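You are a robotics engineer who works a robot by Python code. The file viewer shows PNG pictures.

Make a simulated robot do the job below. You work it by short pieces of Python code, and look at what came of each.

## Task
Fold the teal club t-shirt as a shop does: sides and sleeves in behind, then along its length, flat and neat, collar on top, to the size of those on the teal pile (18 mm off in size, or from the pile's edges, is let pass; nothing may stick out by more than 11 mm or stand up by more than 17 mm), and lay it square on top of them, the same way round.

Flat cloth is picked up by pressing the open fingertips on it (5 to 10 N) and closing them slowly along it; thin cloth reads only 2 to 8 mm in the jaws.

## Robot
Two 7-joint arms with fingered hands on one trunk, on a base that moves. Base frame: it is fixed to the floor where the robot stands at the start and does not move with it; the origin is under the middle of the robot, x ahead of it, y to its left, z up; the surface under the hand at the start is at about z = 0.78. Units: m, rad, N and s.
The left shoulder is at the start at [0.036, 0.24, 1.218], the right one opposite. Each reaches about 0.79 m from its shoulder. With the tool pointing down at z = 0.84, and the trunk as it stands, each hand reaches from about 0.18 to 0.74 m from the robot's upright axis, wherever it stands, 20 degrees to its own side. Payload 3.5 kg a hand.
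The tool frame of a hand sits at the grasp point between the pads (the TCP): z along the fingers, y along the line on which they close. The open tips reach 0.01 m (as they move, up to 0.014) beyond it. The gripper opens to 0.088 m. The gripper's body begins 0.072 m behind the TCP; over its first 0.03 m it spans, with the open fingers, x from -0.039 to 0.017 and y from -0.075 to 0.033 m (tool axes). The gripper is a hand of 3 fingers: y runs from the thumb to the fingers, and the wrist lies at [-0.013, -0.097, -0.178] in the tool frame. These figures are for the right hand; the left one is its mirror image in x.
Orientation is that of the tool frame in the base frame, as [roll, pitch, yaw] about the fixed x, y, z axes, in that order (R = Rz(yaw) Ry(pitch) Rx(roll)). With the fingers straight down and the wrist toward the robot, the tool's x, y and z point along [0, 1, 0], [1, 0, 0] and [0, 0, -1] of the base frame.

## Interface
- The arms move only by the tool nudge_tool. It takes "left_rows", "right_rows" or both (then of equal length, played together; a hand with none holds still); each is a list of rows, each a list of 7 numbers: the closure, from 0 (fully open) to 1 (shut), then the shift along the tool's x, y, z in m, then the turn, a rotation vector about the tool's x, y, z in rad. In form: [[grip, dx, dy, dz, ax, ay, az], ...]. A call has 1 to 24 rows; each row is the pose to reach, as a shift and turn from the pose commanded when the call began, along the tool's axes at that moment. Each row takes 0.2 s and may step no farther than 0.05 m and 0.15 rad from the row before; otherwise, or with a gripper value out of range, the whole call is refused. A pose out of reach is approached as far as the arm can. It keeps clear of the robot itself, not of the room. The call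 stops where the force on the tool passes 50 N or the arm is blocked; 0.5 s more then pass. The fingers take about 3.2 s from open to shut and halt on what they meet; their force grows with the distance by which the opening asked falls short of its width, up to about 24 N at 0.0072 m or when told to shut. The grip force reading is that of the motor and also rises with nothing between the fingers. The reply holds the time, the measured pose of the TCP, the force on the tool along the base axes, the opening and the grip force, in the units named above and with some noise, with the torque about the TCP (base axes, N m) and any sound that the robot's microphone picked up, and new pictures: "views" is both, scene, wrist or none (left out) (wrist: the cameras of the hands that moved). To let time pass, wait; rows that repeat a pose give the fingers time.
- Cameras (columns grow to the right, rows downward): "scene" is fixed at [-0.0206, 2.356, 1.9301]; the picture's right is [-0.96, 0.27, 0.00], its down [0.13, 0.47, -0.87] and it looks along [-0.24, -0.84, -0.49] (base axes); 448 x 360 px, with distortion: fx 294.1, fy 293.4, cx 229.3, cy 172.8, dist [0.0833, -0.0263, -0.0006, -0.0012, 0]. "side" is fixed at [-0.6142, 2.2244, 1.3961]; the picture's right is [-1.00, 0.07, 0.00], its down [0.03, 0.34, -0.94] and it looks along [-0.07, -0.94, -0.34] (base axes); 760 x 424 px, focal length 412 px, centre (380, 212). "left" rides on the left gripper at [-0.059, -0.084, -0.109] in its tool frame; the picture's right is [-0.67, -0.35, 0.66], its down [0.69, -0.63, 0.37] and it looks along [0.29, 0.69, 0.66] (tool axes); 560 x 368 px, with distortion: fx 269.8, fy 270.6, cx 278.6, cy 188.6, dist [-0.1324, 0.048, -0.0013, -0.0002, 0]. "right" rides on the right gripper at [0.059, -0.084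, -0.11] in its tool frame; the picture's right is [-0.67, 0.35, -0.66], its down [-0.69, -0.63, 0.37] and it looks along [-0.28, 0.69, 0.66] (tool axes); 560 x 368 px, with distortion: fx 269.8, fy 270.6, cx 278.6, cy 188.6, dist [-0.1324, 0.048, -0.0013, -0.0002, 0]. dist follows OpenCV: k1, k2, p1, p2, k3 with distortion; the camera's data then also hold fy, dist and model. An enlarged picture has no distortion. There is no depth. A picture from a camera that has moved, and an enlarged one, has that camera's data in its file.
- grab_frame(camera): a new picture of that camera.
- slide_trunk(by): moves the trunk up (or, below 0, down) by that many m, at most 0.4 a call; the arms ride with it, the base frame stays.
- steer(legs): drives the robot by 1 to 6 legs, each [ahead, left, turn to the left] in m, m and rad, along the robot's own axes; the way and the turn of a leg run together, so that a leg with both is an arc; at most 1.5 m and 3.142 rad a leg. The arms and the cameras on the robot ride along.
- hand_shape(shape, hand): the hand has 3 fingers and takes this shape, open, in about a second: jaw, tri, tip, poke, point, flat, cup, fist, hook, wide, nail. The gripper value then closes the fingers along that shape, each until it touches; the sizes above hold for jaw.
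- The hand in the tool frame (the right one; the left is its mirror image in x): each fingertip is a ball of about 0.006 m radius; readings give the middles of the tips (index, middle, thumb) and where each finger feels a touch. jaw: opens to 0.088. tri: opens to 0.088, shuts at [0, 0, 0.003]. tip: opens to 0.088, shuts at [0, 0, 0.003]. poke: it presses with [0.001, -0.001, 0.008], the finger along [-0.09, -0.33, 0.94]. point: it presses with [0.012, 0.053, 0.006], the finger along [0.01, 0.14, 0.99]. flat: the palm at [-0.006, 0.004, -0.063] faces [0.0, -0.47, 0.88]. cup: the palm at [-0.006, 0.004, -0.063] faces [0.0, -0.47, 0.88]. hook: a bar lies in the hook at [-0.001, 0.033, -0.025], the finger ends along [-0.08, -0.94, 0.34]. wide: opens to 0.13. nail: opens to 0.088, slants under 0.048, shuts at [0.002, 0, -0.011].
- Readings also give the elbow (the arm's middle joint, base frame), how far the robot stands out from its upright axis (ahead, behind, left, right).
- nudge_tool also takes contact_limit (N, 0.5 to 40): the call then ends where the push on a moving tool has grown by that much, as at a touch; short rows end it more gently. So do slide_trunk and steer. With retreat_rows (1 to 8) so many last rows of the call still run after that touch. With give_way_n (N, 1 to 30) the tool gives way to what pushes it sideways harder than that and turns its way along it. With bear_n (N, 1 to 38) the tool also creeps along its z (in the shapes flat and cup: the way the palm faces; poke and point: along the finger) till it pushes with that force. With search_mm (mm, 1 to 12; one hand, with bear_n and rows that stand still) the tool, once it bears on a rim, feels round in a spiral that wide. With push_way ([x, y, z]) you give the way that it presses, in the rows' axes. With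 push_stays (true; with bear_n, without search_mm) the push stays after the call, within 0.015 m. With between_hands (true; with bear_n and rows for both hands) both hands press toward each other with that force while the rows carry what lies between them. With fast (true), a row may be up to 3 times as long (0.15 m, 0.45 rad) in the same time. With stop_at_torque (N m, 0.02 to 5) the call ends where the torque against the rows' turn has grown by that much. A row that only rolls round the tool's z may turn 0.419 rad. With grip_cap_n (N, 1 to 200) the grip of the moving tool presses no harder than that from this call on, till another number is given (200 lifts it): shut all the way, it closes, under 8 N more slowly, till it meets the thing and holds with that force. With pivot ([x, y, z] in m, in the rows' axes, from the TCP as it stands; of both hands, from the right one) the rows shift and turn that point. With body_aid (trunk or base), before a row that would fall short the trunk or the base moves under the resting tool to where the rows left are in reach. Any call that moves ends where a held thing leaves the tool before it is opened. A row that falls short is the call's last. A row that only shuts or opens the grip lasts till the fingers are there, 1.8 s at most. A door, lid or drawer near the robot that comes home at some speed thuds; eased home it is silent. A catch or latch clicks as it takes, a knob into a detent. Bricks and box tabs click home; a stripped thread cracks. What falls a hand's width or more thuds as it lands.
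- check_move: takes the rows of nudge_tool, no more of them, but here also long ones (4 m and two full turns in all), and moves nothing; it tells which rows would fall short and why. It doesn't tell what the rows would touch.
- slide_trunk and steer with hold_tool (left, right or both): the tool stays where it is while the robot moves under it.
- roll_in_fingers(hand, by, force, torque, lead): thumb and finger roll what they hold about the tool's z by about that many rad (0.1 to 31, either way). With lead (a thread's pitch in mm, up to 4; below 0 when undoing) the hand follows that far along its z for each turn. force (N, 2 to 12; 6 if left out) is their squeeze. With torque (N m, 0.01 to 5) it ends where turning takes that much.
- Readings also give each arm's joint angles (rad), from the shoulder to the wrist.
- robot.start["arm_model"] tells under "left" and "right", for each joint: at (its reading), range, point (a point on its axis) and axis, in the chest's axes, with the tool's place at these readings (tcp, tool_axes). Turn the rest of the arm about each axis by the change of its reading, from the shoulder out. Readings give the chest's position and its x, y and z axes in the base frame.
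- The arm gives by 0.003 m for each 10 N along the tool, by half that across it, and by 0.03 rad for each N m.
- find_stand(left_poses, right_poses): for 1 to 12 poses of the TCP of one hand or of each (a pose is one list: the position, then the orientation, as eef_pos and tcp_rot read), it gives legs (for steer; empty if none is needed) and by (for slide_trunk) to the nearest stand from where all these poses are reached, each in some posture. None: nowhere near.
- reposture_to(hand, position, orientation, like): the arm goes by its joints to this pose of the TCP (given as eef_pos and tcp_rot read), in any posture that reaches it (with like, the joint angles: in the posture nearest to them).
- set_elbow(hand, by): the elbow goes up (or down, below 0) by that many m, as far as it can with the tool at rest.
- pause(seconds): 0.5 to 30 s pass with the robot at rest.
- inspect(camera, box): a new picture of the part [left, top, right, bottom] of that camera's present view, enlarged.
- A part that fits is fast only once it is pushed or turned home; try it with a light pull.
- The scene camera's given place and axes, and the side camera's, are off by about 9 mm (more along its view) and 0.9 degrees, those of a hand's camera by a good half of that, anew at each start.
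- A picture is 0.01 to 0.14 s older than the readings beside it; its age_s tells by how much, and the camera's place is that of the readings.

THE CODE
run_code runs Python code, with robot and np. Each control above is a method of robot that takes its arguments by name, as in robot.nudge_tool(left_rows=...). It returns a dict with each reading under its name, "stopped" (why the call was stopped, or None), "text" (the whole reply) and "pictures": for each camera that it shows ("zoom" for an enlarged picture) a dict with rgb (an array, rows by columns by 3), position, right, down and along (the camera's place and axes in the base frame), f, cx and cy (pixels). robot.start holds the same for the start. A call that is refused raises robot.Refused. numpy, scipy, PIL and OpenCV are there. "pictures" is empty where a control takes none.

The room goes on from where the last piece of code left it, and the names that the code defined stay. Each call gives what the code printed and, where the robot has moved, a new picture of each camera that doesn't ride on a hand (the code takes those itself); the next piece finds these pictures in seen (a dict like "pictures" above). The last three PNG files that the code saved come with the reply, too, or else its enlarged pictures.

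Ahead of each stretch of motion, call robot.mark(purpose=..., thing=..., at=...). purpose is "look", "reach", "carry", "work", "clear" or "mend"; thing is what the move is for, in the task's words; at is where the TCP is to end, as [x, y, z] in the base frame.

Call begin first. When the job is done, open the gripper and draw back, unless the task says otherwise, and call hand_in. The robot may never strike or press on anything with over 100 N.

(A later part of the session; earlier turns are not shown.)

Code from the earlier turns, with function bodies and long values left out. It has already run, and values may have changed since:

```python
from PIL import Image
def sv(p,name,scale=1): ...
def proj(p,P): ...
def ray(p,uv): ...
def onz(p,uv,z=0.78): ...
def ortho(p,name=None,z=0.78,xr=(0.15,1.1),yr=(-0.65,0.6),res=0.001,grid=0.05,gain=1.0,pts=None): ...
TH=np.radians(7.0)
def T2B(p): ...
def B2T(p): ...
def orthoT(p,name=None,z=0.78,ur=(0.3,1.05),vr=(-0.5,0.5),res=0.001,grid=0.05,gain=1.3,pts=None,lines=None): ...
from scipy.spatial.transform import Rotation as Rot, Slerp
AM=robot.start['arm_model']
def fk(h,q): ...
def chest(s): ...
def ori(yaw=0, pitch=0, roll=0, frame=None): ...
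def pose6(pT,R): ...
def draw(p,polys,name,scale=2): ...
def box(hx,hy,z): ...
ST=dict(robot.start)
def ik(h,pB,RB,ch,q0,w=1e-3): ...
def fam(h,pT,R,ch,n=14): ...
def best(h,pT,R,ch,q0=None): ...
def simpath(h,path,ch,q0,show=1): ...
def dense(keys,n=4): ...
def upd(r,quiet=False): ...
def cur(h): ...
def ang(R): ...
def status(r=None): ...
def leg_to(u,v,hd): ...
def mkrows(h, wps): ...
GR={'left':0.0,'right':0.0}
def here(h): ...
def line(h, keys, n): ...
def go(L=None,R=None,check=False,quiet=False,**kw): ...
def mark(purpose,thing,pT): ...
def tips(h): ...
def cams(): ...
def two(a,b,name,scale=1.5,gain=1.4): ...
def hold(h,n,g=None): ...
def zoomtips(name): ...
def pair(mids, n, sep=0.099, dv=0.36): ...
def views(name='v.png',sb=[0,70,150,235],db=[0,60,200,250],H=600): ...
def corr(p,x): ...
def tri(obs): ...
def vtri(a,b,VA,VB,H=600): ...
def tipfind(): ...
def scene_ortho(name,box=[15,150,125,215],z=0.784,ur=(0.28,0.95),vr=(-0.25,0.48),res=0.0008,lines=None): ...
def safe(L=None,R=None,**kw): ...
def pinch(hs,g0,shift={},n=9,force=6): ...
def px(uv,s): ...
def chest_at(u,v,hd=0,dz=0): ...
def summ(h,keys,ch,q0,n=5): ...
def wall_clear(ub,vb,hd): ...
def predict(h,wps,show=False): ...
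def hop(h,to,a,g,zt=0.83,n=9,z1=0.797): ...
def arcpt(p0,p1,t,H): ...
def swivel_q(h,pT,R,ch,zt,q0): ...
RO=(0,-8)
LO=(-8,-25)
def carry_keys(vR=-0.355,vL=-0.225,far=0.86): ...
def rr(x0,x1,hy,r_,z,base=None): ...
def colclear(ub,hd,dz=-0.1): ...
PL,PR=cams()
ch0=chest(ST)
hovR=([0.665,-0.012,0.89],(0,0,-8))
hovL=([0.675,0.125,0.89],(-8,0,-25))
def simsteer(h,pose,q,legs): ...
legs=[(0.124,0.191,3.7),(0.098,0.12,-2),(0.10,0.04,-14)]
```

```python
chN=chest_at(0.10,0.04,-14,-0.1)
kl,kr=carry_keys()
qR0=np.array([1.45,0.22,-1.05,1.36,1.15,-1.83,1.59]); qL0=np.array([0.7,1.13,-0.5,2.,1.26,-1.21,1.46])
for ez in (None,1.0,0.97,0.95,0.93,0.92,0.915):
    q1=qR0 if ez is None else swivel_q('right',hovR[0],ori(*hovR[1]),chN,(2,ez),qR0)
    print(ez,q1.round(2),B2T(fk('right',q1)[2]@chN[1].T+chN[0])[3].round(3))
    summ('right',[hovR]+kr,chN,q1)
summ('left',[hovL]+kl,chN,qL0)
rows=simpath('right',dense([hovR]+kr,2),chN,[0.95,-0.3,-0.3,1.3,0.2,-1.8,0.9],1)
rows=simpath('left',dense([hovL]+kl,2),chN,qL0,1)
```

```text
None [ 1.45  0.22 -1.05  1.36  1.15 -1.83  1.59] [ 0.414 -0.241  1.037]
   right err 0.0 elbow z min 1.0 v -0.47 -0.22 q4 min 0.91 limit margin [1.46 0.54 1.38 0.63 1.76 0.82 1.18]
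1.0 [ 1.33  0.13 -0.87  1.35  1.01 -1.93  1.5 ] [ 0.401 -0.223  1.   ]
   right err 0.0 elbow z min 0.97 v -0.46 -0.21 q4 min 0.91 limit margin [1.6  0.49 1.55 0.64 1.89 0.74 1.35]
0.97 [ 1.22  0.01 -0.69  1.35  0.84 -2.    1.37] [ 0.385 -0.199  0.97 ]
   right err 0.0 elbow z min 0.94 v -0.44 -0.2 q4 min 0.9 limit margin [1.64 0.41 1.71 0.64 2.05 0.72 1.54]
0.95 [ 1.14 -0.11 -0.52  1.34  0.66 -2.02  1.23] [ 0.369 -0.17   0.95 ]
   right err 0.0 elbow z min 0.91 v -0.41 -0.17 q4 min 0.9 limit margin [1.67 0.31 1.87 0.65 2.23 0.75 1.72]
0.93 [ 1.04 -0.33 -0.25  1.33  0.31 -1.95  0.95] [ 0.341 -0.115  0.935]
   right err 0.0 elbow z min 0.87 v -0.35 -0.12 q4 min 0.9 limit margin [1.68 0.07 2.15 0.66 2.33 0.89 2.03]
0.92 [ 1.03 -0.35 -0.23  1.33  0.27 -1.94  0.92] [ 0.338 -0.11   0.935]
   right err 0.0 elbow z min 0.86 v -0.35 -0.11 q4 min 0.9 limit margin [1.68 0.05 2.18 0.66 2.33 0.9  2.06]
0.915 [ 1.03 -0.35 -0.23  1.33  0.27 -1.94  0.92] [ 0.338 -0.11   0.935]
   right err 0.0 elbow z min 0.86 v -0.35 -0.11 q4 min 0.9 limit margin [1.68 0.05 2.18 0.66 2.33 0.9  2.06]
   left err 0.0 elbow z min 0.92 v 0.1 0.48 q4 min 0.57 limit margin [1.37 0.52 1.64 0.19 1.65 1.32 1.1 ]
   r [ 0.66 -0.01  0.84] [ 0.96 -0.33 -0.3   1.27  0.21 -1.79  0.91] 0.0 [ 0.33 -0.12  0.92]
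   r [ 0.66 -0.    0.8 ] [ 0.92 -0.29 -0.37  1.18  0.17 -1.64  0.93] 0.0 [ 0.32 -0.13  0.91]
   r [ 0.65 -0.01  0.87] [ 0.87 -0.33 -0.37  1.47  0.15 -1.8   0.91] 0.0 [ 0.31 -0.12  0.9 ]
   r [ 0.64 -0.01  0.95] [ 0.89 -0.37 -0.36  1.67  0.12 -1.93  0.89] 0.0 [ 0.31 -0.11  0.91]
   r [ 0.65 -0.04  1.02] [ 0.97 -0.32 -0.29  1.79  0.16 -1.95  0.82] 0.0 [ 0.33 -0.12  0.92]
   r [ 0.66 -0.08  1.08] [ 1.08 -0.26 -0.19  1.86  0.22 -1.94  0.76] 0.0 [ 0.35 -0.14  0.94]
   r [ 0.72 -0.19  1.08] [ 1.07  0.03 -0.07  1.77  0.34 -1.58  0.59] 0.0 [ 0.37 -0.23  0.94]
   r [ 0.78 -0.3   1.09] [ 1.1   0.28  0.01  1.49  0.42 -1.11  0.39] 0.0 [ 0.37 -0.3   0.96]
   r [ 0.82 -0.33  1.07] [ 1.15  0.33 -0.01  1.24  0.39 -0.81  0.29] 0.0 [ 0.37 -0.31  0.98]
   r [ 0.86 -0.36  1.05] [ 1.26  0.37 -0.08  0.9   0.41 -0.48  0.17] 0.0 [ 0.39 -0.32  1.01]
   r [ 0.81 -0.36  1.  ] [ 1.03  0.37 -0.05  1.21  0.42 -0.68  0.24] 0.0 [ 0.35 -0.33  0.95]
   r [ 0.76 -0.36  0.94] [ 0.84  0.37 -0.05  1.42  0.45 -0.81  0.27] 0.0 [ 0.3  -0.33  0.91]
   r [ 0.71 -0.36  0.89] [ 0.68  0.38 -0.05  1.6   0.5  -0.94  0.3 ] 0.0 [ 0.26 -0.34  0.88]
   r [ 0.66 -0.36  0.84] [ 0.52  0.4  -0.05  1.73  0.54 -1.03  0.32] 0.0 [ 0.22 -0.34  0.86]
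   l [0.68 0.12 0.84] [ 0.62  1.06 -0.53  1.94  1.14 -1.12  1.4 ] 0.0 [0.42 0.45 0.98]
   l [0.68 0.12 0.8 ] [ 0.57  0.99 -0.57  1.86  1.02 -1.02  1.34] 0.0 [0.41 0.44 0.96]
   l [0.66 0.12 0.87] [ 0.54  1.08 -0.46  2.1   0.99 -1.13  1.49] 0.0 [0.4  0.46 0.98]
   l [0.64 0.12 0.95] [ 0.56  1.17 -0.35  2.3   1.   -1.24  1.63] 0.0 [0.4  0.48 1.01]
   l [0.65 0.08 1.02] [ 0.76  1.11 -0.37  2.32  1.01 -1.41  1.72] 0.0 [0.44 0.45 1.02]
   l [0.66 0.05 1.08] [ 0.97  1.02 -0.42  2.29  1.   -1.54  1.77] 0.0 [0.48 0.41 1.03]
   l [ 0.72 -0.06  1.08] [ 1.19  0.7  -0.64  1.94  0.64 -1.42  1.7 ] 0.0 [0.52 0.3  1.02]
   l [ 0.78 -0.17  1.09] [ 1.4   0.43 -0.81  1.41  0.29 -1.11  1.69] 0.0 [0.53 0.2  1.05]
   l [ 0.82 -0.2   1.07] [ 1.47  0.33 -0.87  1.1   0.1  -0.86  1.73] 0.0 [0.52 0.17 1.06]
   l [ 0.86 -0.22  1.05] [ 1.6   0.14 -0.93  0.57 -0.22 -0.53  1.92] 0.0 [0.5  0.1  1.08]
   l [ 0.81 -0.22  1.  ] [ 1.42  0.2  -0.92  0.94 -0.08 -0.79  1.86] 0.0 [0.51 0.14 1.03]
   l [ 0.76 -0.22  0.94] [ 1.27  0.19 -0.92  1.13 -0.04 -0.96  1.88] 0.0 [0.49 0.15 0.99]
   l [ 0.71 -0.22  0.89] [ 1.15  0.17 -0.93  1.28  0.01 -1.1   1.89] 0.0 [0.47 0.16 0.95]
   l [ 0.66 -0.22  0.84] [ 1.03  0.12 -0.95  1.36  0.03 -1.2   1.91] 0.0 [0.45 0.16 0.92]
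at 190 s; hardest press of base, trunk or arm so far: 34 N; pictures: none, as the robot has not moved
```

```python
hovR=([0.665,-0.012,0.885],(0,0,-8)); hovL=([0.675,0.128,0.885],(-8,0,-25))
L=line('left',[(0,[0.576,0.052,0.835],(7,0,0)),(0.1,[0.62,0.095,0.88],(0,0,-12)),(0.2,hovL[0],hovL[1])],9)
R=line('right',[(0.2,hovR[0],hovR[1])],6); R=[(GR['right'],*here('right'))]*3+R
mark('reach','folded end of the teal club t-shirt',hovL[0])
predict('left',L); predict('right',R)
safe(L,R)
PL,PR=cams(); two(PL,PR,'h.png')
p=scene_ortho('o.png',box=[15,150,125,215],z=0.795,ur=(0.35,0.95),vr=(-0.45,0.3))
```

```text
pred left err 0.0 elbow zmin 0.96 v 0.33 0.47 end [0.45 0.47 0.96] [ 1.13  0.33 -0.8   1.6   1.03 -1.45  1.55]
  pred right err 0.0 elbow zmin 1.04 v -0.32 -0.25 end [ 0.43 -0.25  1.04] [ 1.02  1.08 -0.83  2.06  1.28 -1.84  1.68]
t 193.1 stopped: None
  l [0.6745 0.1296 0.8813] [ -8.   -0.1 -25. ] F [ 3.1 -1.5  1.1] gap 0.0718 gf 0.1 elb [0.46 0.48 0.99] q [ 1.21  0.4  -0.93  1.61  1.06 -1.37  1.64]
  r [ 0.6651 -0.0111  0.8851] [ 0.1 -0.1 -8.1] F [1.2 0.5 0. ] gap 0.0715 gf 0.0 elb [ 0.43 -0.25  1.04] q [ 1.02  1.09 -0.83  2.07  1.28 -1.84  1.68]
  base [0.124 0.191] 3.7 trunk [-0.194, 0.26]
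at 193 s; hardest press of base, trunk or arm so far: 34 N; pictures: scene, side, h.png, o.png
```

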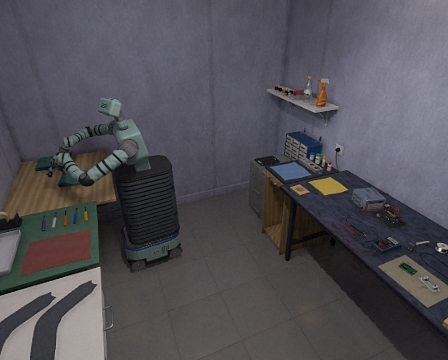

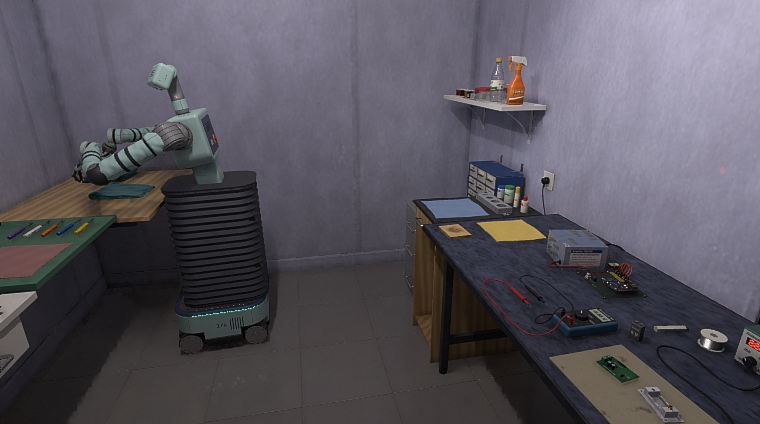

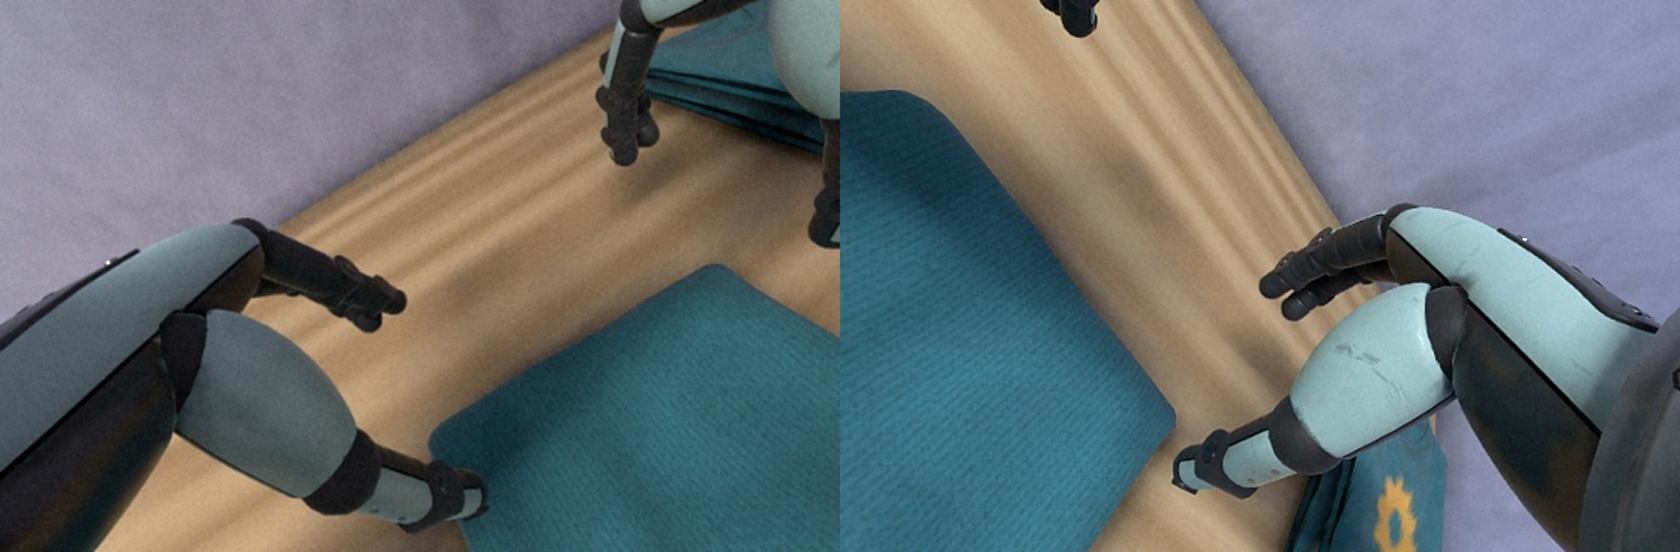

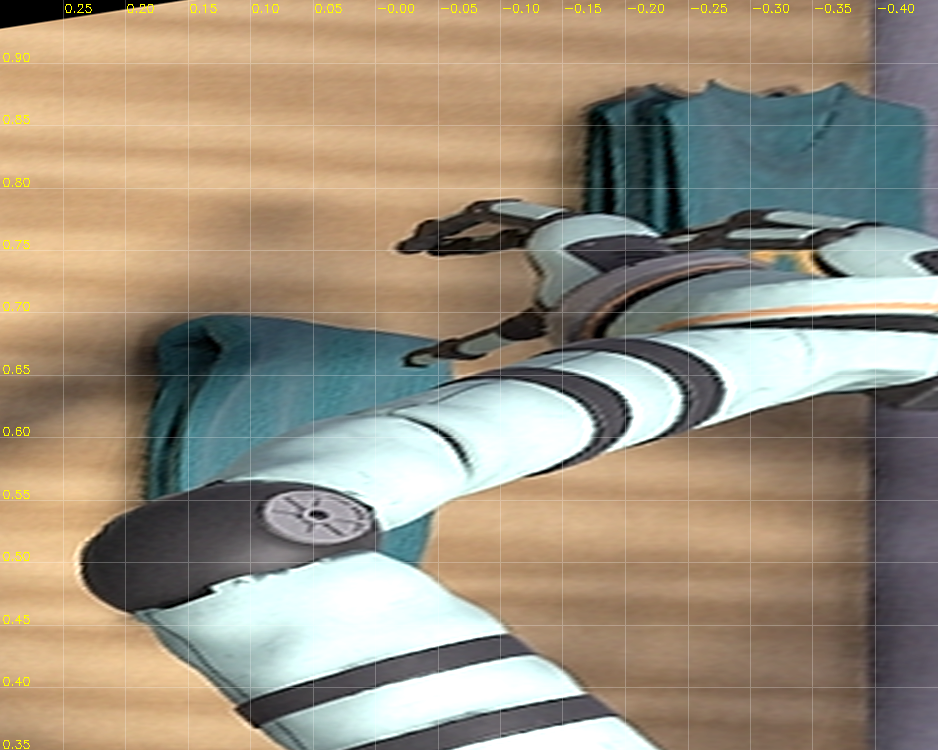

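```python
def hp(x,y,off=0): return ((x-off+.5)/1.5-.5,(y+.5)/1.5-.5)
print('right corner',tri([(PL,hp(717,265)),(PR,hp(1175,412,840))]))
print('left corner',tri([(PL,hp(432,437)),(PR,hp(900,91,840))]))
for z in(0.79,0.80,0.81):
    print(z,[B2T(onz(PL,hp(*q),z)).round(3) for q in[(717,265),(570,348),(432,437),(465,545),(835,335)]])
    print(z,[B2T(onz(PR,hp(*q,840),z)).round(3) for q in[(1175,412),(1050,250),(925,103),(845,92),(1092,548)]])
A=orthoT(PL,None,z=0.80,ur=(0.55,0.78),vr=(-0.1,0.22),res=0.0004,grid=0.02,gain=1.6)
B=orthoT(PR,None,z=0.80,ur=(0.55,0.78),vr=(-0.1,0.22),res=0.0004,grid=0.02,gain=1.6)
Image.fromarray(np.concatenate([A,B],1)).save('o.png')
VA,VB=views('v.png',sb=[30,135,130,205],db=[60,140,190,220])
```

```text
right corner [ 0.66612288 -0.03934954  0.8062008 ]
left corner [0.68562321 0.14718032 0.80207711]
0.79 [array([ 0.67 , -0.051,  0.79 ]), array([0.686, 0.054, 0.79 ]), array([0.692, 0.148, 0.79 ]), array([0.636, 0.162, 0.79 ]), array([ 0.604, -0.049,  0.79 ])]
0.79 [array([ 0.677, -0.05 ,  0.79 ]), array([0.692, 0.06 , 0.79 ]), array([0.697, 0.145, 0.79 ]), array([0.675, 0.157, 0.79 ]), array([ 0.598, -0.048,  0.79 ])]
0.8 [array([ 0.666, -0.043,  0.8  ]), array([0.681, 0.057, 0.8  ]), array([0.687, 0.147, 0.8  ]), array([0.634, 0.161, 0.8  ]), array([ 0.604, -0.041,  0.8  ])]
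0.8 [array([ 0.672, -0.045,  0.8  ]), array([0.687, 0.06 , 0.8  ]), array([0.691, 0.141, 0.8  ]), array([0.67 , 0.153, 0.8  ]), array([ 0.597, -0.043,  0.8  ])]
0.81 [array([ 0.662, -0.034,  0.81 ]), array([0.677, 0.061, 0.81 ]), array([0.682, 0.147, 0.81 ]), array([0.632, 0.159, 0.81 ]), array([ 0.603, -0.032,  0.81 ])]
0.81 [array([ 0.667, -0.039,  0.81 ]), array([0.681, 0.06 , 0.81 ]), array([0.685, 0.137, 0.81 ]), array([0.665, 0.148, 0.81 ]), array([ 0.597, -0.037,  0.81 ])]
at 193 s; hardest press of base, trunk or arm so far: 34 N; pictures: o.png, v.png
```

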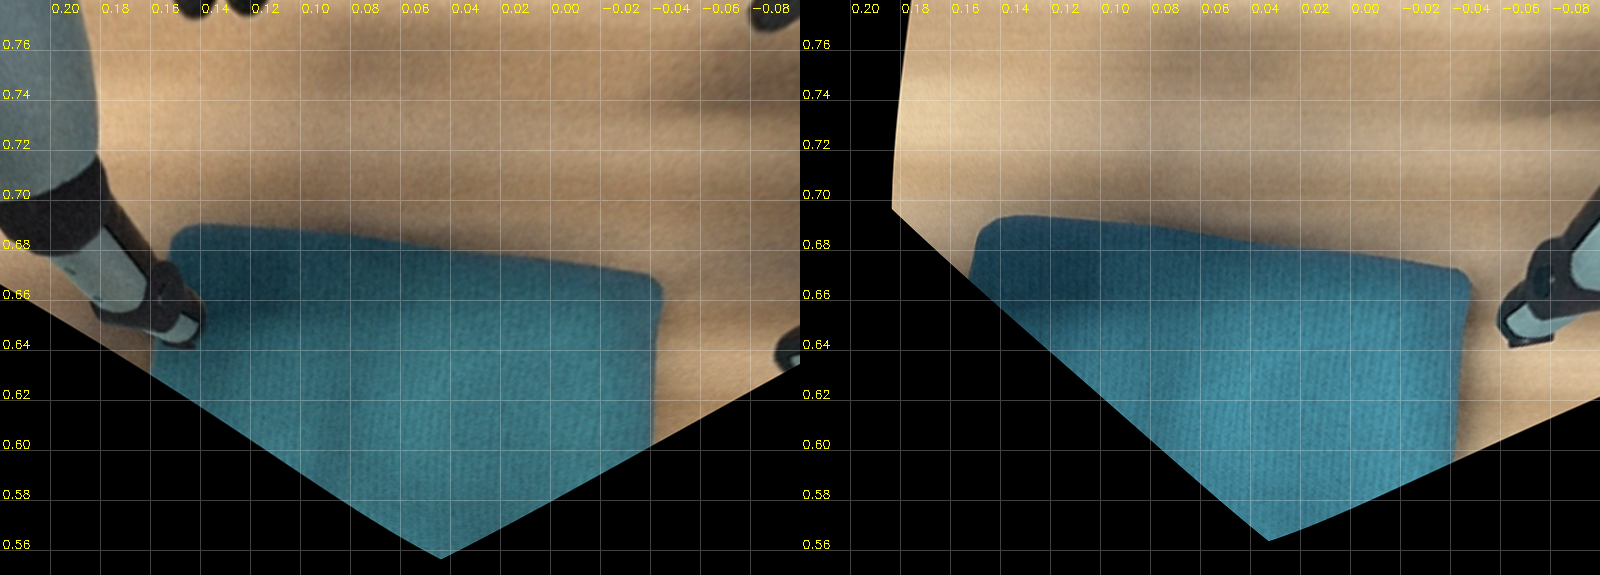

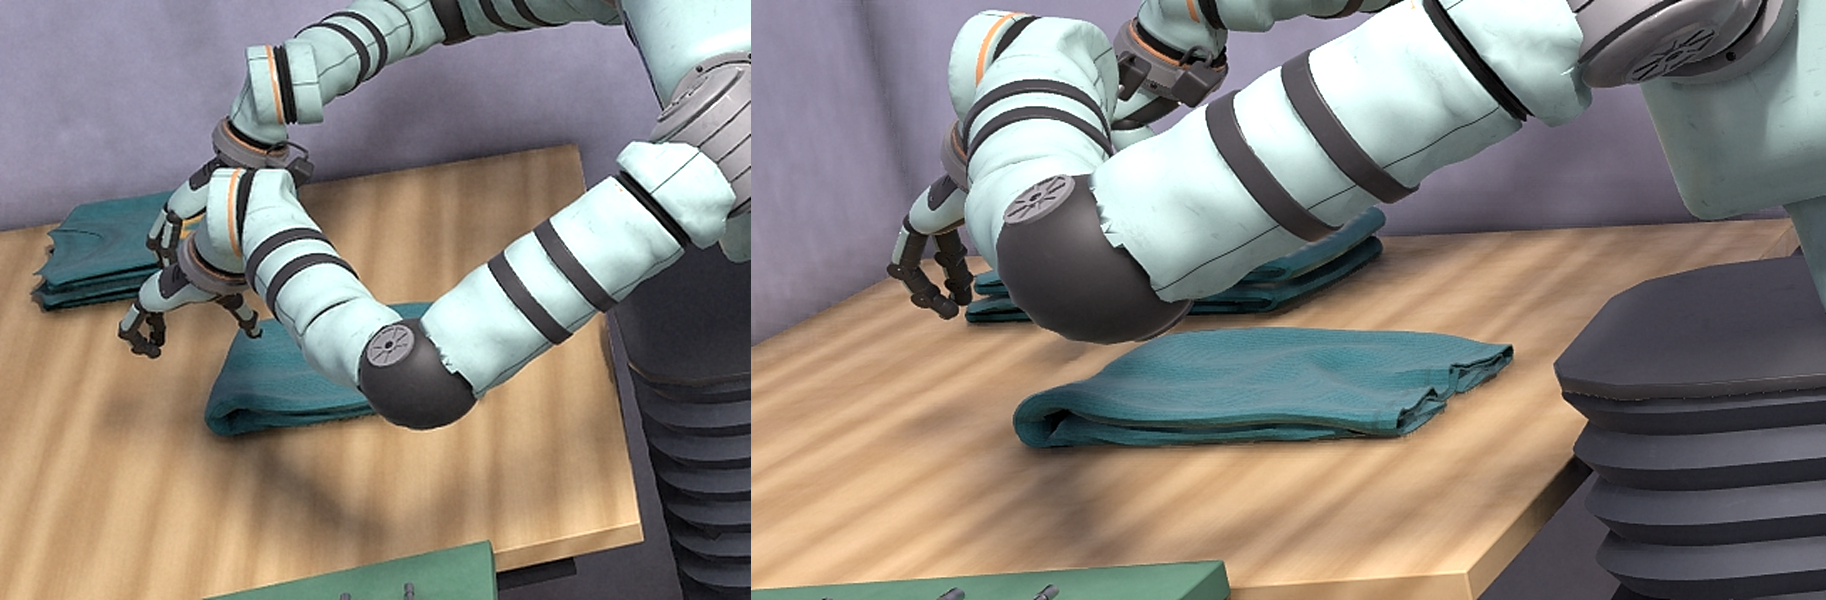

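```python
def leg_from(s0,s1):
    h0=TH+np.radians(s0[2]); d=(T2B([s1[0],s1[1],0])-T2B([s0[0],s0[1],0]))[:2]
    d=np.array([[np.cos(h0),np.sin(h0)],[-np.sin(h0),np.cos(h0)]])@d
    th=np.radians(s1[2]-s0[2])
    V=np.eye(2) if abs(th)<1e-4 else np.array([[np.sin(th)/th,-(1-np.cos(th))/th],[(1-np.cos(th))/th,np.sin(th)/th]])
    a_=np.linalg.solve(V,d); return [float(a_[0]),float(a_[1]),float(th)]
lg=[leg_to(0.102,0.12,-3),leg_from((0.102,0.12,-3),(0.10,0.04,-14))]
print(lg)
mark('reach','folded end of the teal club t-shirt',hovR[0])
r=robot.steer(legs=lg,hold_tool='both'); upd(r); print(r['text'][:600])
```

```text
[[-0.022819109954258038, -0.07087315095914479, -0.11618682992022682], [0.009861859829138757, -0.07953898596633395, -0.19198621771937624]]
t 197.5 stopped: None
  l [0.6749 0.13   0.8813] [ -8.   -0.  -25.3] F [ 0.1 -1.3 -1.4] gap 0.0718 gf 0.1 elb [0.43 0.47 1.03] q [ 0.72  1.23 -0.6   2.03  1.23 -1.1   1.51]
  r [ 0.6661 -0.0113  0.8842] [-0.2 -0.4 -8. ] F [1.1 0.7 0.1] gap 0.0715 gf 0.1 elb [ 0.41 -0.24  1.03] q [ 1.44  0.21 -1.04  1.37  1.15 -1.85  1.6 ]
  base [0.101 0.042] -14.2 trunk [-0.195, 0.26]
time_s: 197.5
left_eef_pos: [0.654, 0.2113, 0.8813]
left_tcp_rot: [3.142, 0.441, 1.553]
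left_ft_force: [0.3, -1.3, -1.4]
left_torque: [0.02, 0.17, -0.01]
left_finger_gap: 0.0718
left_finger_force: 0.1
left_shape: jaw
left_fingertips: [[-0.0047, 0.0396, 0.0049], [0.0088, 0.0405, 0.0028], [0.0005, -0.0417, 0.0025]]
left_joint angles: [0.721, 1.234, -0.602, 2.03, 1.232, -1.096, 1.508]
left_elbow: [0.369, 0.519, 1.033]
right_eef_pos: [0.6625, 0.07, 0.8842]
right_tcp_rot: [-3.135, 0.14, 1.69]
right_ft_force: [1.0, 0.8, 0.1]
right_torque: [-0.01, 0.07, -0.08]
right_finger_gap: 0.0715
right_finger_fo
at 198 s; hardest press of base, trunk or arm so far: 34 N; pictures: scene, side
```

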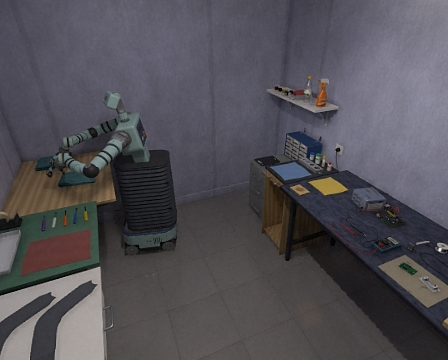

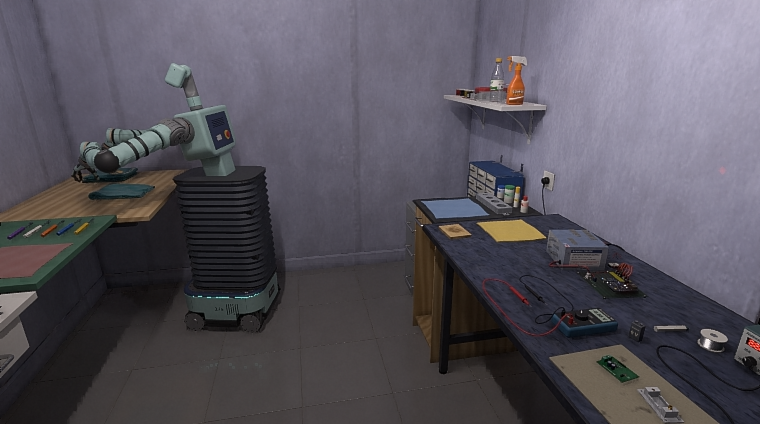

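```python
r=robot.set_elbow(hand='right',by=-0.12); upd(r); print(r['text'][-400:])
chN=chest(ST)
summ('right',[hovR]+kr,chN,ST['right_joint angles'])
PL,PR=cams()
A=orthoT(PL,None,z=0.80,ur=(0.55,0.78),vr=(-0.1,0.22),res=0.0004,grid=0.02,gain=1.6)
B=orthoT(PR,None,z=0.80,ur=(0.55,0.78),vr=(-0.1,0.22),res=0.0004,grid=0.02,gain=1.6)
Image.fromarray(np.concatenate([A,B],1)).save('o.png')
VA,VB=views('v.png',sb=[20,110,160,215],db=[50,100,230,230])
```

```text
t 198.7 stopped: None
  l [0.6751 0.1303 0.881 ] [ -8.   -0.1 -25.3] F [ 0.4 -0.1 -0.1] gap 0.0718 gf 0.0 elb [0.43 0.47 1.03] q [ 0.72  1.23 -0.6   2.03  1.23 -1.1   1.51]
  r [ 0.6664 -0.0112  0.8843] [-0.2 -0.4 -7.9] F [0.6 1.1 0.7] gap 0.0715 gf 0.1 elb [ 0.37 -0.16  0.94] q [ 1.12 -0.14 -0.5   1.35  0.63 -2.03  1.21]
  base [0.101 0.042] -14.2 trunk [-0.195, 0.26]
, 0.943]
right hand out of reach, approached as far as the arm can: row 1
trunk travel left (down, up): [-0.195, 0.26]
robot x, y, heading: [0.0947, 0.0537, -0.126]
stands out: [0.62, 0.26, 0.57, 0.31]
chest position: [0.1244, 0.0495, 1.1157]
chest axes: [[0.975, -0.128, -0.1817], [0.1298, 0.9915, -0.0017], [0.1804, -0.0219, 0.9834]]
hardest press of base, trunk or arm so far: 34 N
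stops so far: 1
   right err 0.0 elbow z min 0.9 v -0.41 -0.17 q4 min 0.92 limit margin [1.68 0.27 1.89 0.64 2.26 0.75 1.75]
at 199 s; hardest press of base, trunk or arm so far: 34 N; pictures: scene, side, o.png, v.png
```

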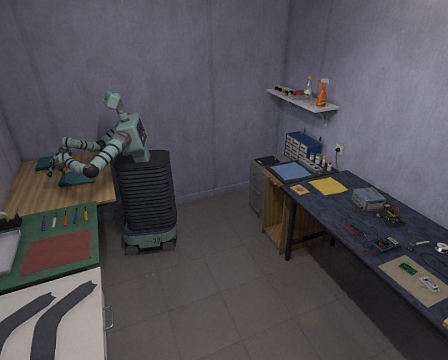

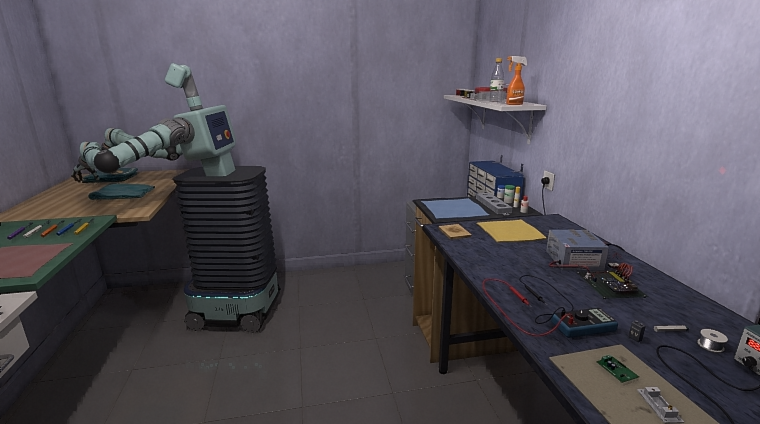

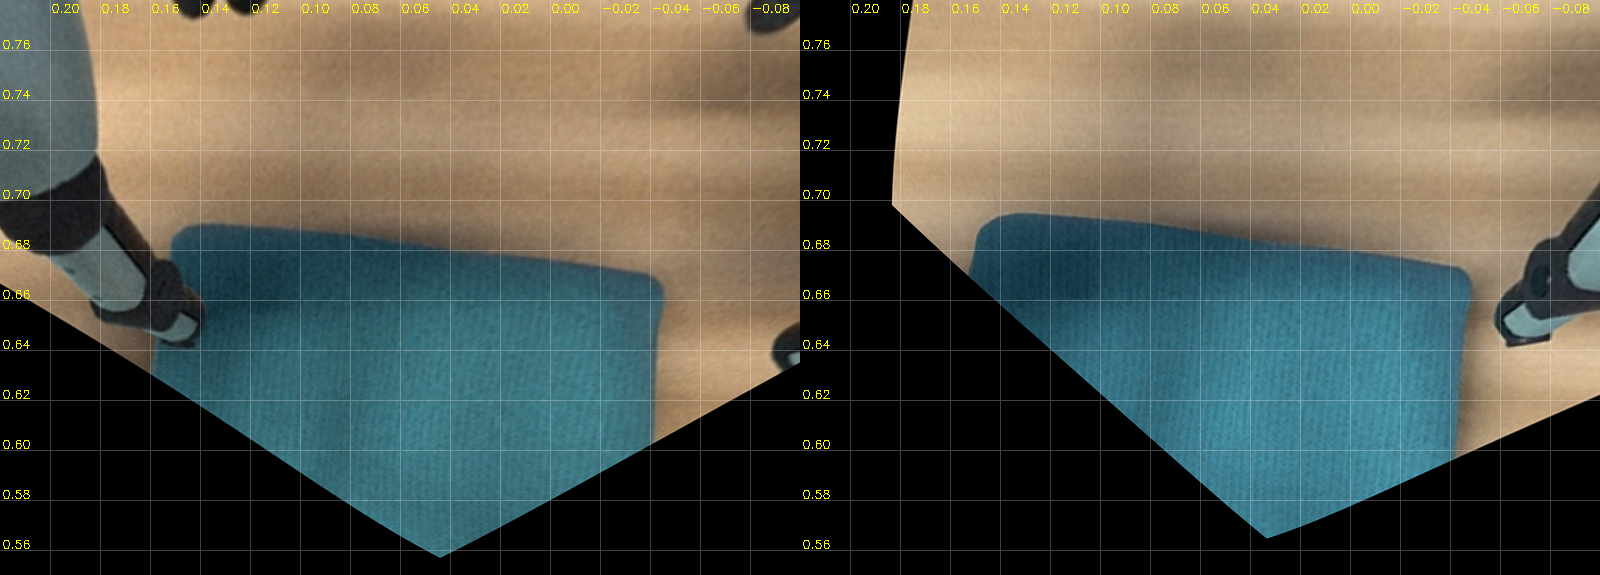

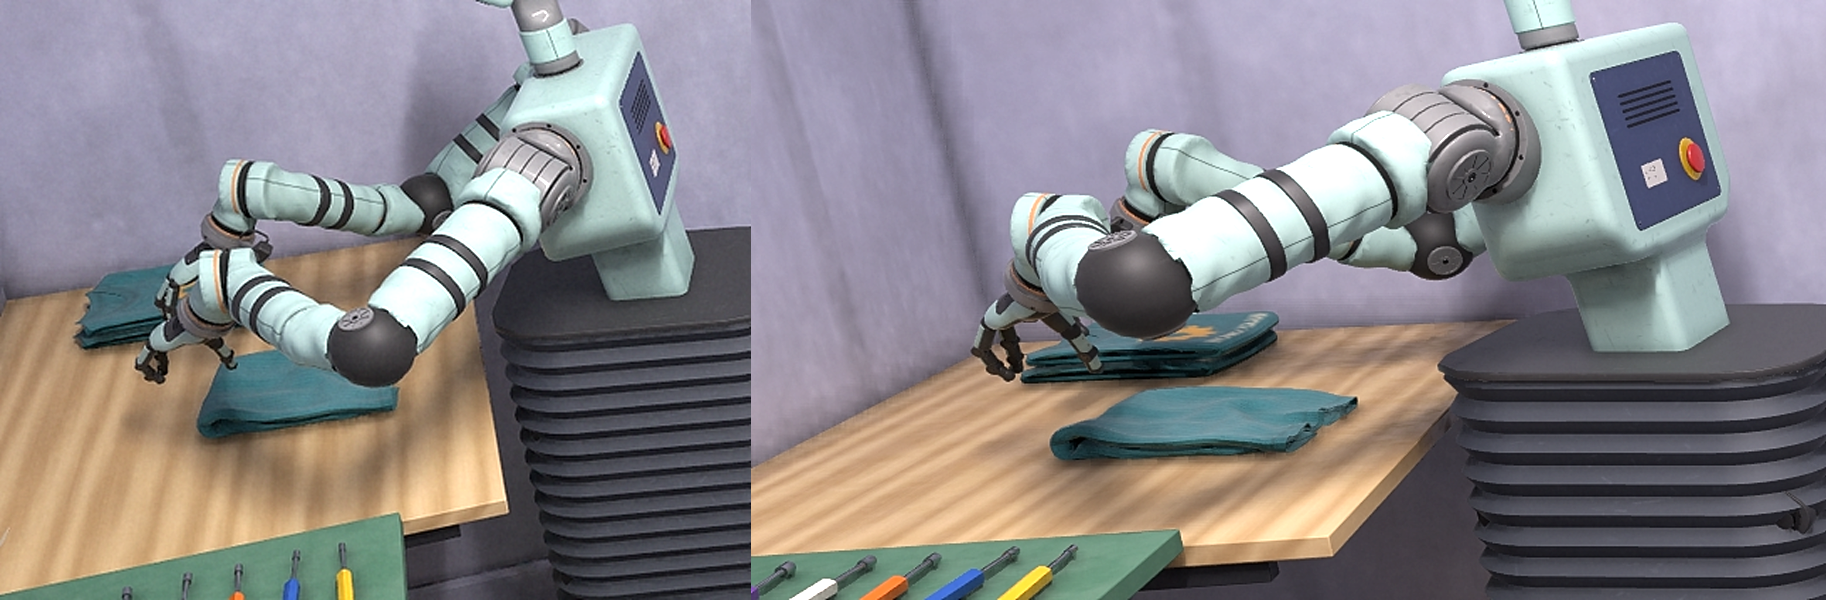

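```python
print(r['text'][:200]); print([l for l in r['text'].split('\n') if 'elbow' in l or 'reach' in l])
gR=([0.671,-0.012,0.797],(-5,-6,-8)); gL=([0.687,0.121,0.797],(-13,-6,-25))
preR=([0.671,-0.012,0.85],gR[1])
q0=np.array(ST['right_joint angles'])
for vv in(-0.14,-0.13,-0.12,-0.11,-0.10):
    q1=swivel_q('right',preR[0],ori(*preR[1]),chN,(1,vv),q0)
    print(vv,q1.round(2),B2T(fk('right',q1)[2]@chN[1].T+chN[0])[3].round(3))
    summ('right',[preR,gR]+kr[1:],chN,q1)
    print('    tcp',[B2T(chN[1]@fk('right',q0+(q1-q0)*t)[0]+chN[0]).round(3).tolist() for t in(0,.25,.5,.75,1)])
print(AM['right']['range'])
```

```text
time_s: 198.7
left_eef_pos: [0.6542, 0.2116, 0.881]
left_tcp_rot: [-3.14, 0.441, 1.554]
left_ft_force: [0.4, -0.1, -0.1]
left_torque: [0.01, 0.24, -0.16]
left_finger_gap: 0.0718
left_finger_force: 0.0
['left_elbow: [0.37, 0.519, 1.033]', 'right_elbow: [0.383, -0.118, 0.943]', 'right hand out of reach, approached as far as the arm can: row 1']
-0.14 [ 1.13 -0.23 -0.39  1.15  0.51 -1.97  1.18] [ 0.364 -0.14   0.948]
   right err 0.0 elbow z min 0.89 v -0.39 -0.14 q4 min 0.92 limit margin [1.69 0.18 2.05 0.65 2.35 0.78 1.83]
    tcp [[0.664, -0.012, 0.887], [0.667, -0.013, 0.879], [0.669, -0.013, 0.87], [0.671, -0.013, 0.86], [0.671, -0.012, 0.85]]
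-0.13 [ 1.11 -0.27 -0.33  1.15  0.43 -1.96  1.13] [ 0.359 -0.13   0.945]
   right err 0.0 elbow z min 0.88 v -0.38 -0.13 q4 min 0.91 limit margin [1.69 0.14 2.09 0.65 2.34 0.81 1.88]
    tcp [[0.664, -0.012, 0.887], [0.668, -0.013, 0.88], [0.67, -0.014, 0.871], [0.671, -0.013, 0.861], [0.671, -0.012, 0.85]]
-0.12 [ 1.1  -0.31 -0.27  1.14  0.36 -1.94  1.07] [ 0.354 -0.12   0.943]
   right err 0.0 elbow z min 0.87 v -0.37 -0.12 q4 min 0.91 limit margin [1.68 0.1  2.13 0.65 2.33 0.84 1.93]
    tcp [[0.664, -0.012, 0.887], [0.669, -0.013, 0.881], [0.672, -0.014, 0.872], [0.672, -0.014, 0.862], [0.671, -0.012, 0.85]]
-0.11 [ 1.09 -0.36 -0.2   1.14  0.28 -1.92  1.02] [ 0.35  -0.11   0.943]
   right err 0.0 elbow z min 0.86 v -0.35 -0.11 q4 min 0.91 limit margin [1.68 0.05 2.17 0.65 2.32 0.87 1.98]
    tcp [[0.664, -0.012, 0.887], [0.67, -0.013, 0.882], [0.673, -0.014, 0.874], [0.673, -0.014, 0.863], [0.671, -0.012, 0.85]]
-0.1 [ 1.08 -0.37 -0.18  1.14  0.25 -1.91  1.  ] [ 0.348 -0.106  0.943]
   right err 0.0 elbow z min 0.86 v -0.34 -0.11 q4 min 0.91 limit margin [1.67 0.04 2.18 0.65 2.32 0.89 2.  ]
    tcp [[0.664, -0.012, 0.887], [0.67, -0.013, 0.883], [0.674, -0.014, 0.875], [0.674, -0.014, 0.864], [0.671, -0.012, 0.85]]
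[[-1.15192, 2.96706], [-0.40143, 2.56563], [-2.56563, 2.56563], [0.03491, 2.51327], [-2.86234, 2.86234], [-2.86234, 2.86234], [-3.00197, 3.00197]]
at 199 s; hardest press of base, trunk or arm so far: 34 N; pictures: none, as the robot has not moved
```

```python
q1=swivel_q('right',preR[0],ori(*preR[1]),chN,(1,-0.112),q0)
mark('reach','folded end of the teal club t-shirt',gR[0])
r=robot.reposture_to(hand='right',position=[float(x) for x in T2B(preR[0])],orientation=[float(x) for x in Rot.from_matrix(ori(*preR[1])).as_euler('xyz')],like=[float(x) for x in q1]); upd(r)
chN=chest(ST)
summ('right',[preR,gR]+kr[1:],chN,ST['right_joint angles'])
PL,PR=cams(); two(PL,PR,'h.png')
```

```text
t 200.4 stopped: None
  l [0.675  0.1304 0.8812] [ -8.   -0.1 -25.3] F [ 1.1  0.2 -0.3] gap 0.0718 gf 0.1 elb [0.43 0.47 1.03] q [ 0.72  1.23 -0.6   2.03  1.23 -1.1   1.51]
  r [ 0.6713 -0.012   0.8498] [-5.  -6.1 -7.9] F [0.8 1.  0.2] gap 0.0715 gf 0.0 elb [ 0.4  -0.2   0.99] q [ 1.3   0.04 -0.83  1.18  0.99 -1.93  1.49]
  base [0.101 0.042] -14.2 trunk [-0.195, 0.26]
   right err 0.0 elbow z min 0.97 v -0.45 -0.2 q4 min 0.92 limit margin [1.61 0.42 1.65 0.63 1.9  0.72 1.37]
at 200 s; hardest press of base, trunk or arm so far: 34 N; pictures: scene, side, h.png
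```

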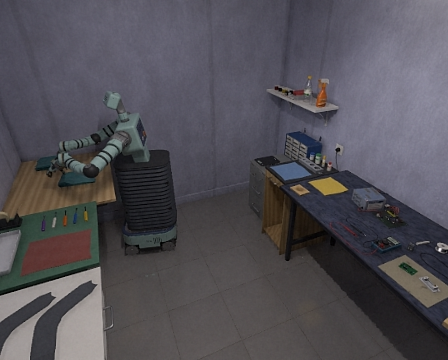

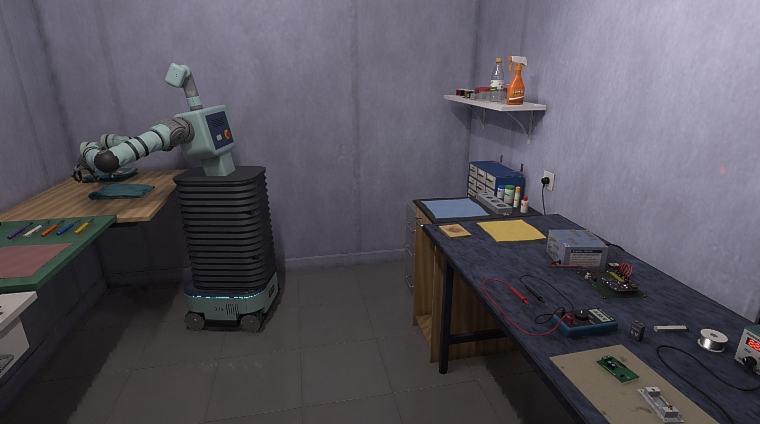

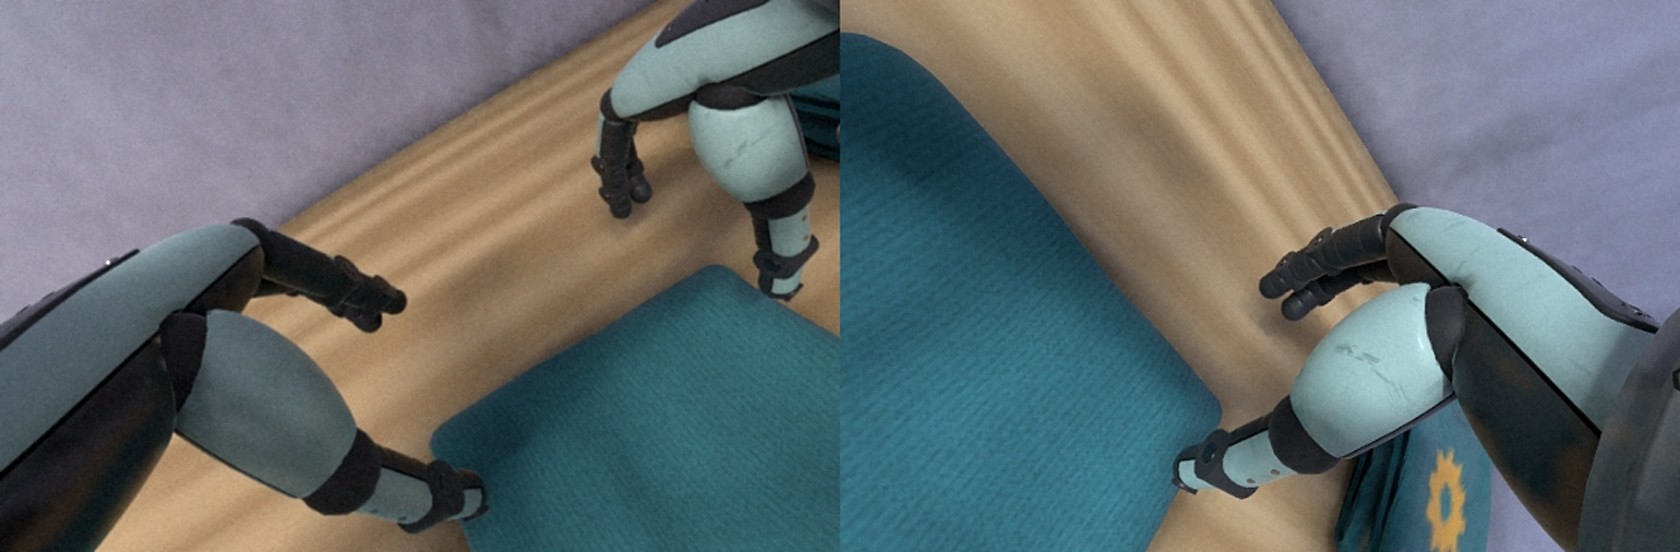

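```python
q0=np.array(ST['right_joint angles'])
keys=[preR,gR,([0.62,-0.012,0.93],(-4,8,-8)),([0.62,-0.04,1.08],(-2,25,-8)),([0.72,-0.19,1.10],(0,38,-8))]
rows=simpath('right',dense(keys,2),chN,q0,1)
qm=rows[-1][0]; mid=keys[-1]
for vv in(-0.30,-0.27,-0.25,-0.23,-0.21,-0.19,-0.17):
    q1=swivel_q('right',mid[0],ori(*mid[1]),chN,(1,vv),qm)
    print(vv,q1.round(2),B2T(fk('right',q1)[2]@chN[1].T+chN[0])[3].round(3))
    summ('right',[mid]+kr[3:],chN,q1)
```

```text
r [ 0.67 -0.01  0.82] [ 1.28  0.02 -0.87  1.12  0.94 -1.82  1.46] 0.0 [ 0.39 -0.2   0.98]
   r [ 0.67 -0.01  0.8 ] [ 1.26  0.01 -0.91  1.07  0.89 -1.73  1.43] 0.0 [ 0.39 -0.2   0.98]
   r [ 0.65 -0.01  0.86] [ 1.21  0.07 -0.85  1.43  0.91 -2.04  1.6 ] 0.0 [ 0.38 -0.22  0.96]
   r [ 0.62 -0.01  0.93] [ 1.17  0.06 -0.76  1.67  0.93 -2.32  1.71] 0.0 [ 0.38 -0.21  0.96]
   r [ 0.62 -0.03  1.01] [ 1.23  0.07 -0.67  1.81  0.95 -2.44  1.71] 0.0 [ 0.39 -0.22  0.97]
   r [ 0.62 -0.04  1.08] [ 1.32  0.1  -0.59  1.9   0.96 -2.5   1.68] 0.0 [ 0.4  -0.22  1.  ]
   r [ 0.67 -0.12  1.09] [ 1.31  0.38 -0.59  1.89  0.82 -2.03  1.43] 0.0 [ 0.39 -0.31  1.02]
   r [ 0.72 -0.19  1.1 ] [ 1.27  0.58 -0.58  1.78  0.68 -1.58  1.21] 0.0 [ 0.37 -0.36  1.03]
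-0.3 [ 1.15  0.31 -0.3   1.78  0.53 -1.63  0.91] [ 0.375 -0.3    0.974]
   right err 0.0 elbow z min 0.9 v -0.4 -0.32 q4 min 0.92 limit margin [1.69 0.76 2.2  0.77 2.34 1.34 2.13]
-0.27 [ 1.13  0.19 -0.2   1.77  0.46 -1.63  0.78] [ 0.375 -0.27   0.96 ]
   right err 0.0 elbow z min 0.88 v -0.38 -0.29 q4 min 0.91 limit margin [1.69 0.65 2.32 0.77 2.34 1.33 2.26]
-0.25 [ 1.11  0.12 -0.13  1.77  0.41 -1.63  0.7 ] [ 0.375 -0.25   0.953]
   right err 0.0 elbow z min 0.87 v -0.36 -0.27 q4 min 0.91 limit margin [1.68 0.57 2.39 0.77 2.33 1.33 2.34]
-0.23 [ 1.11  0.04 -0.07  1.77  0.37 -1.62  0.62] [ 0.374 -0.23   0.948]
   right err 0.0 elbow z min 0.86 v -0.34 -0.25 q4 min 0.91 limit margin [1.67 0.5  2.47 0.78 2.32 1.34 2.42]
-0.21 [ 1.1  -0.03 -0.01  1.77  0.32 -1.6   0.53] [ 0.372 -0.21   0.945]
   right err 0.0 elbow z min 0.85 v -0.32 -0.23 q4 min 0.91 limit margin [1.67 0.43 2.5  0.78 2.31 1.35 2.5 ]
-0.19 [ 1.11 -0.1   0.06  1.77  0.27 -1.59  0.45] [ 0.371 -0.19   0.944]
   right err 0.0 elbow z min 0.84 v -0.31 -0.21 q4 min 0.91 limit margin [1.67 0.35 2.43 0.78 2.31 1.36 2.59]
-0.17 [ 1.11 -0.18  0.12  1.77  0.22 -1.56  0.36] [ 0.369 -0.17   0.945]
   right err 0.0 elbow z min 0.84 v -0.29 -0.19 q4 min 0.91 limit margin [1.68 0.28 2.36 0.77 2.31 1.37 2.67]
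at 200 s; hardest press of base, trunk or arm so far: 34 N; pictures: none, as the robot has not moved
```

```python
gR=([0.670,-0.012,0.800],(-5,-5,-8)); gL=([0.686,0.120,0.800],(-12,-2.5,-25))
L=line('left',[(0.42,[0.686,0.122,0.835],gL[1]),(0.45,gL[0],gL[1])],7)
R=line('right',[(0.42,[0.670,-0.012,0.83],gR[1]),(0.45,gR[0],gR[1])],7)
mark('reach','folded end of the teal club t-shirt',gL[0])
safe(L,R)
print(tips('left').round(3),tips('right').round(3))
PL,PR=cams(); two(PL,PR,'h.png'); zoomtips('z.png')
VA,VB=views('v.png',sb=[35,145,115,200],db=[70,155,170,215])
```

```text
t 202.9 stopped: None
  l [0.6859 0.1183 0.801 ] [-12.2  -2.3 -25.2] F [-0.6 -0.1  1.3] gap 0.0502 gf 0.1 elb [0.43 0.44 0.99] q [ 0.69  1.07 -0.69  1.82  1.17 -0.96  1.27]
  r [ 0.6702 -0.0124  0.7999] [-5.1 -4.8 -8. ] F [0.1 0.1 0.2] gap 0.049 gf 0.0 elb [ 0.39 -0.2   0.97] q [ 1.24  0.03 -0.9   1.13  0.87 -1.77  1.46]
  base [0.101 0.042] -14.2 trunk [-0.195, 0.26]
[[0.715 0.106 0.798]
 [0.716 0.12  0.793]
 [0.655 0.124 0.799]] [[ 0.7   -0.011  0.792]
 [ 0.699 -0.024  0.796]
 [ 0.64  -0.009  0.799]]
at 203 s; hardest press of base, trunk or arm so far: 34 N; pictures: scene, side, h.png, z.png, v.png
```

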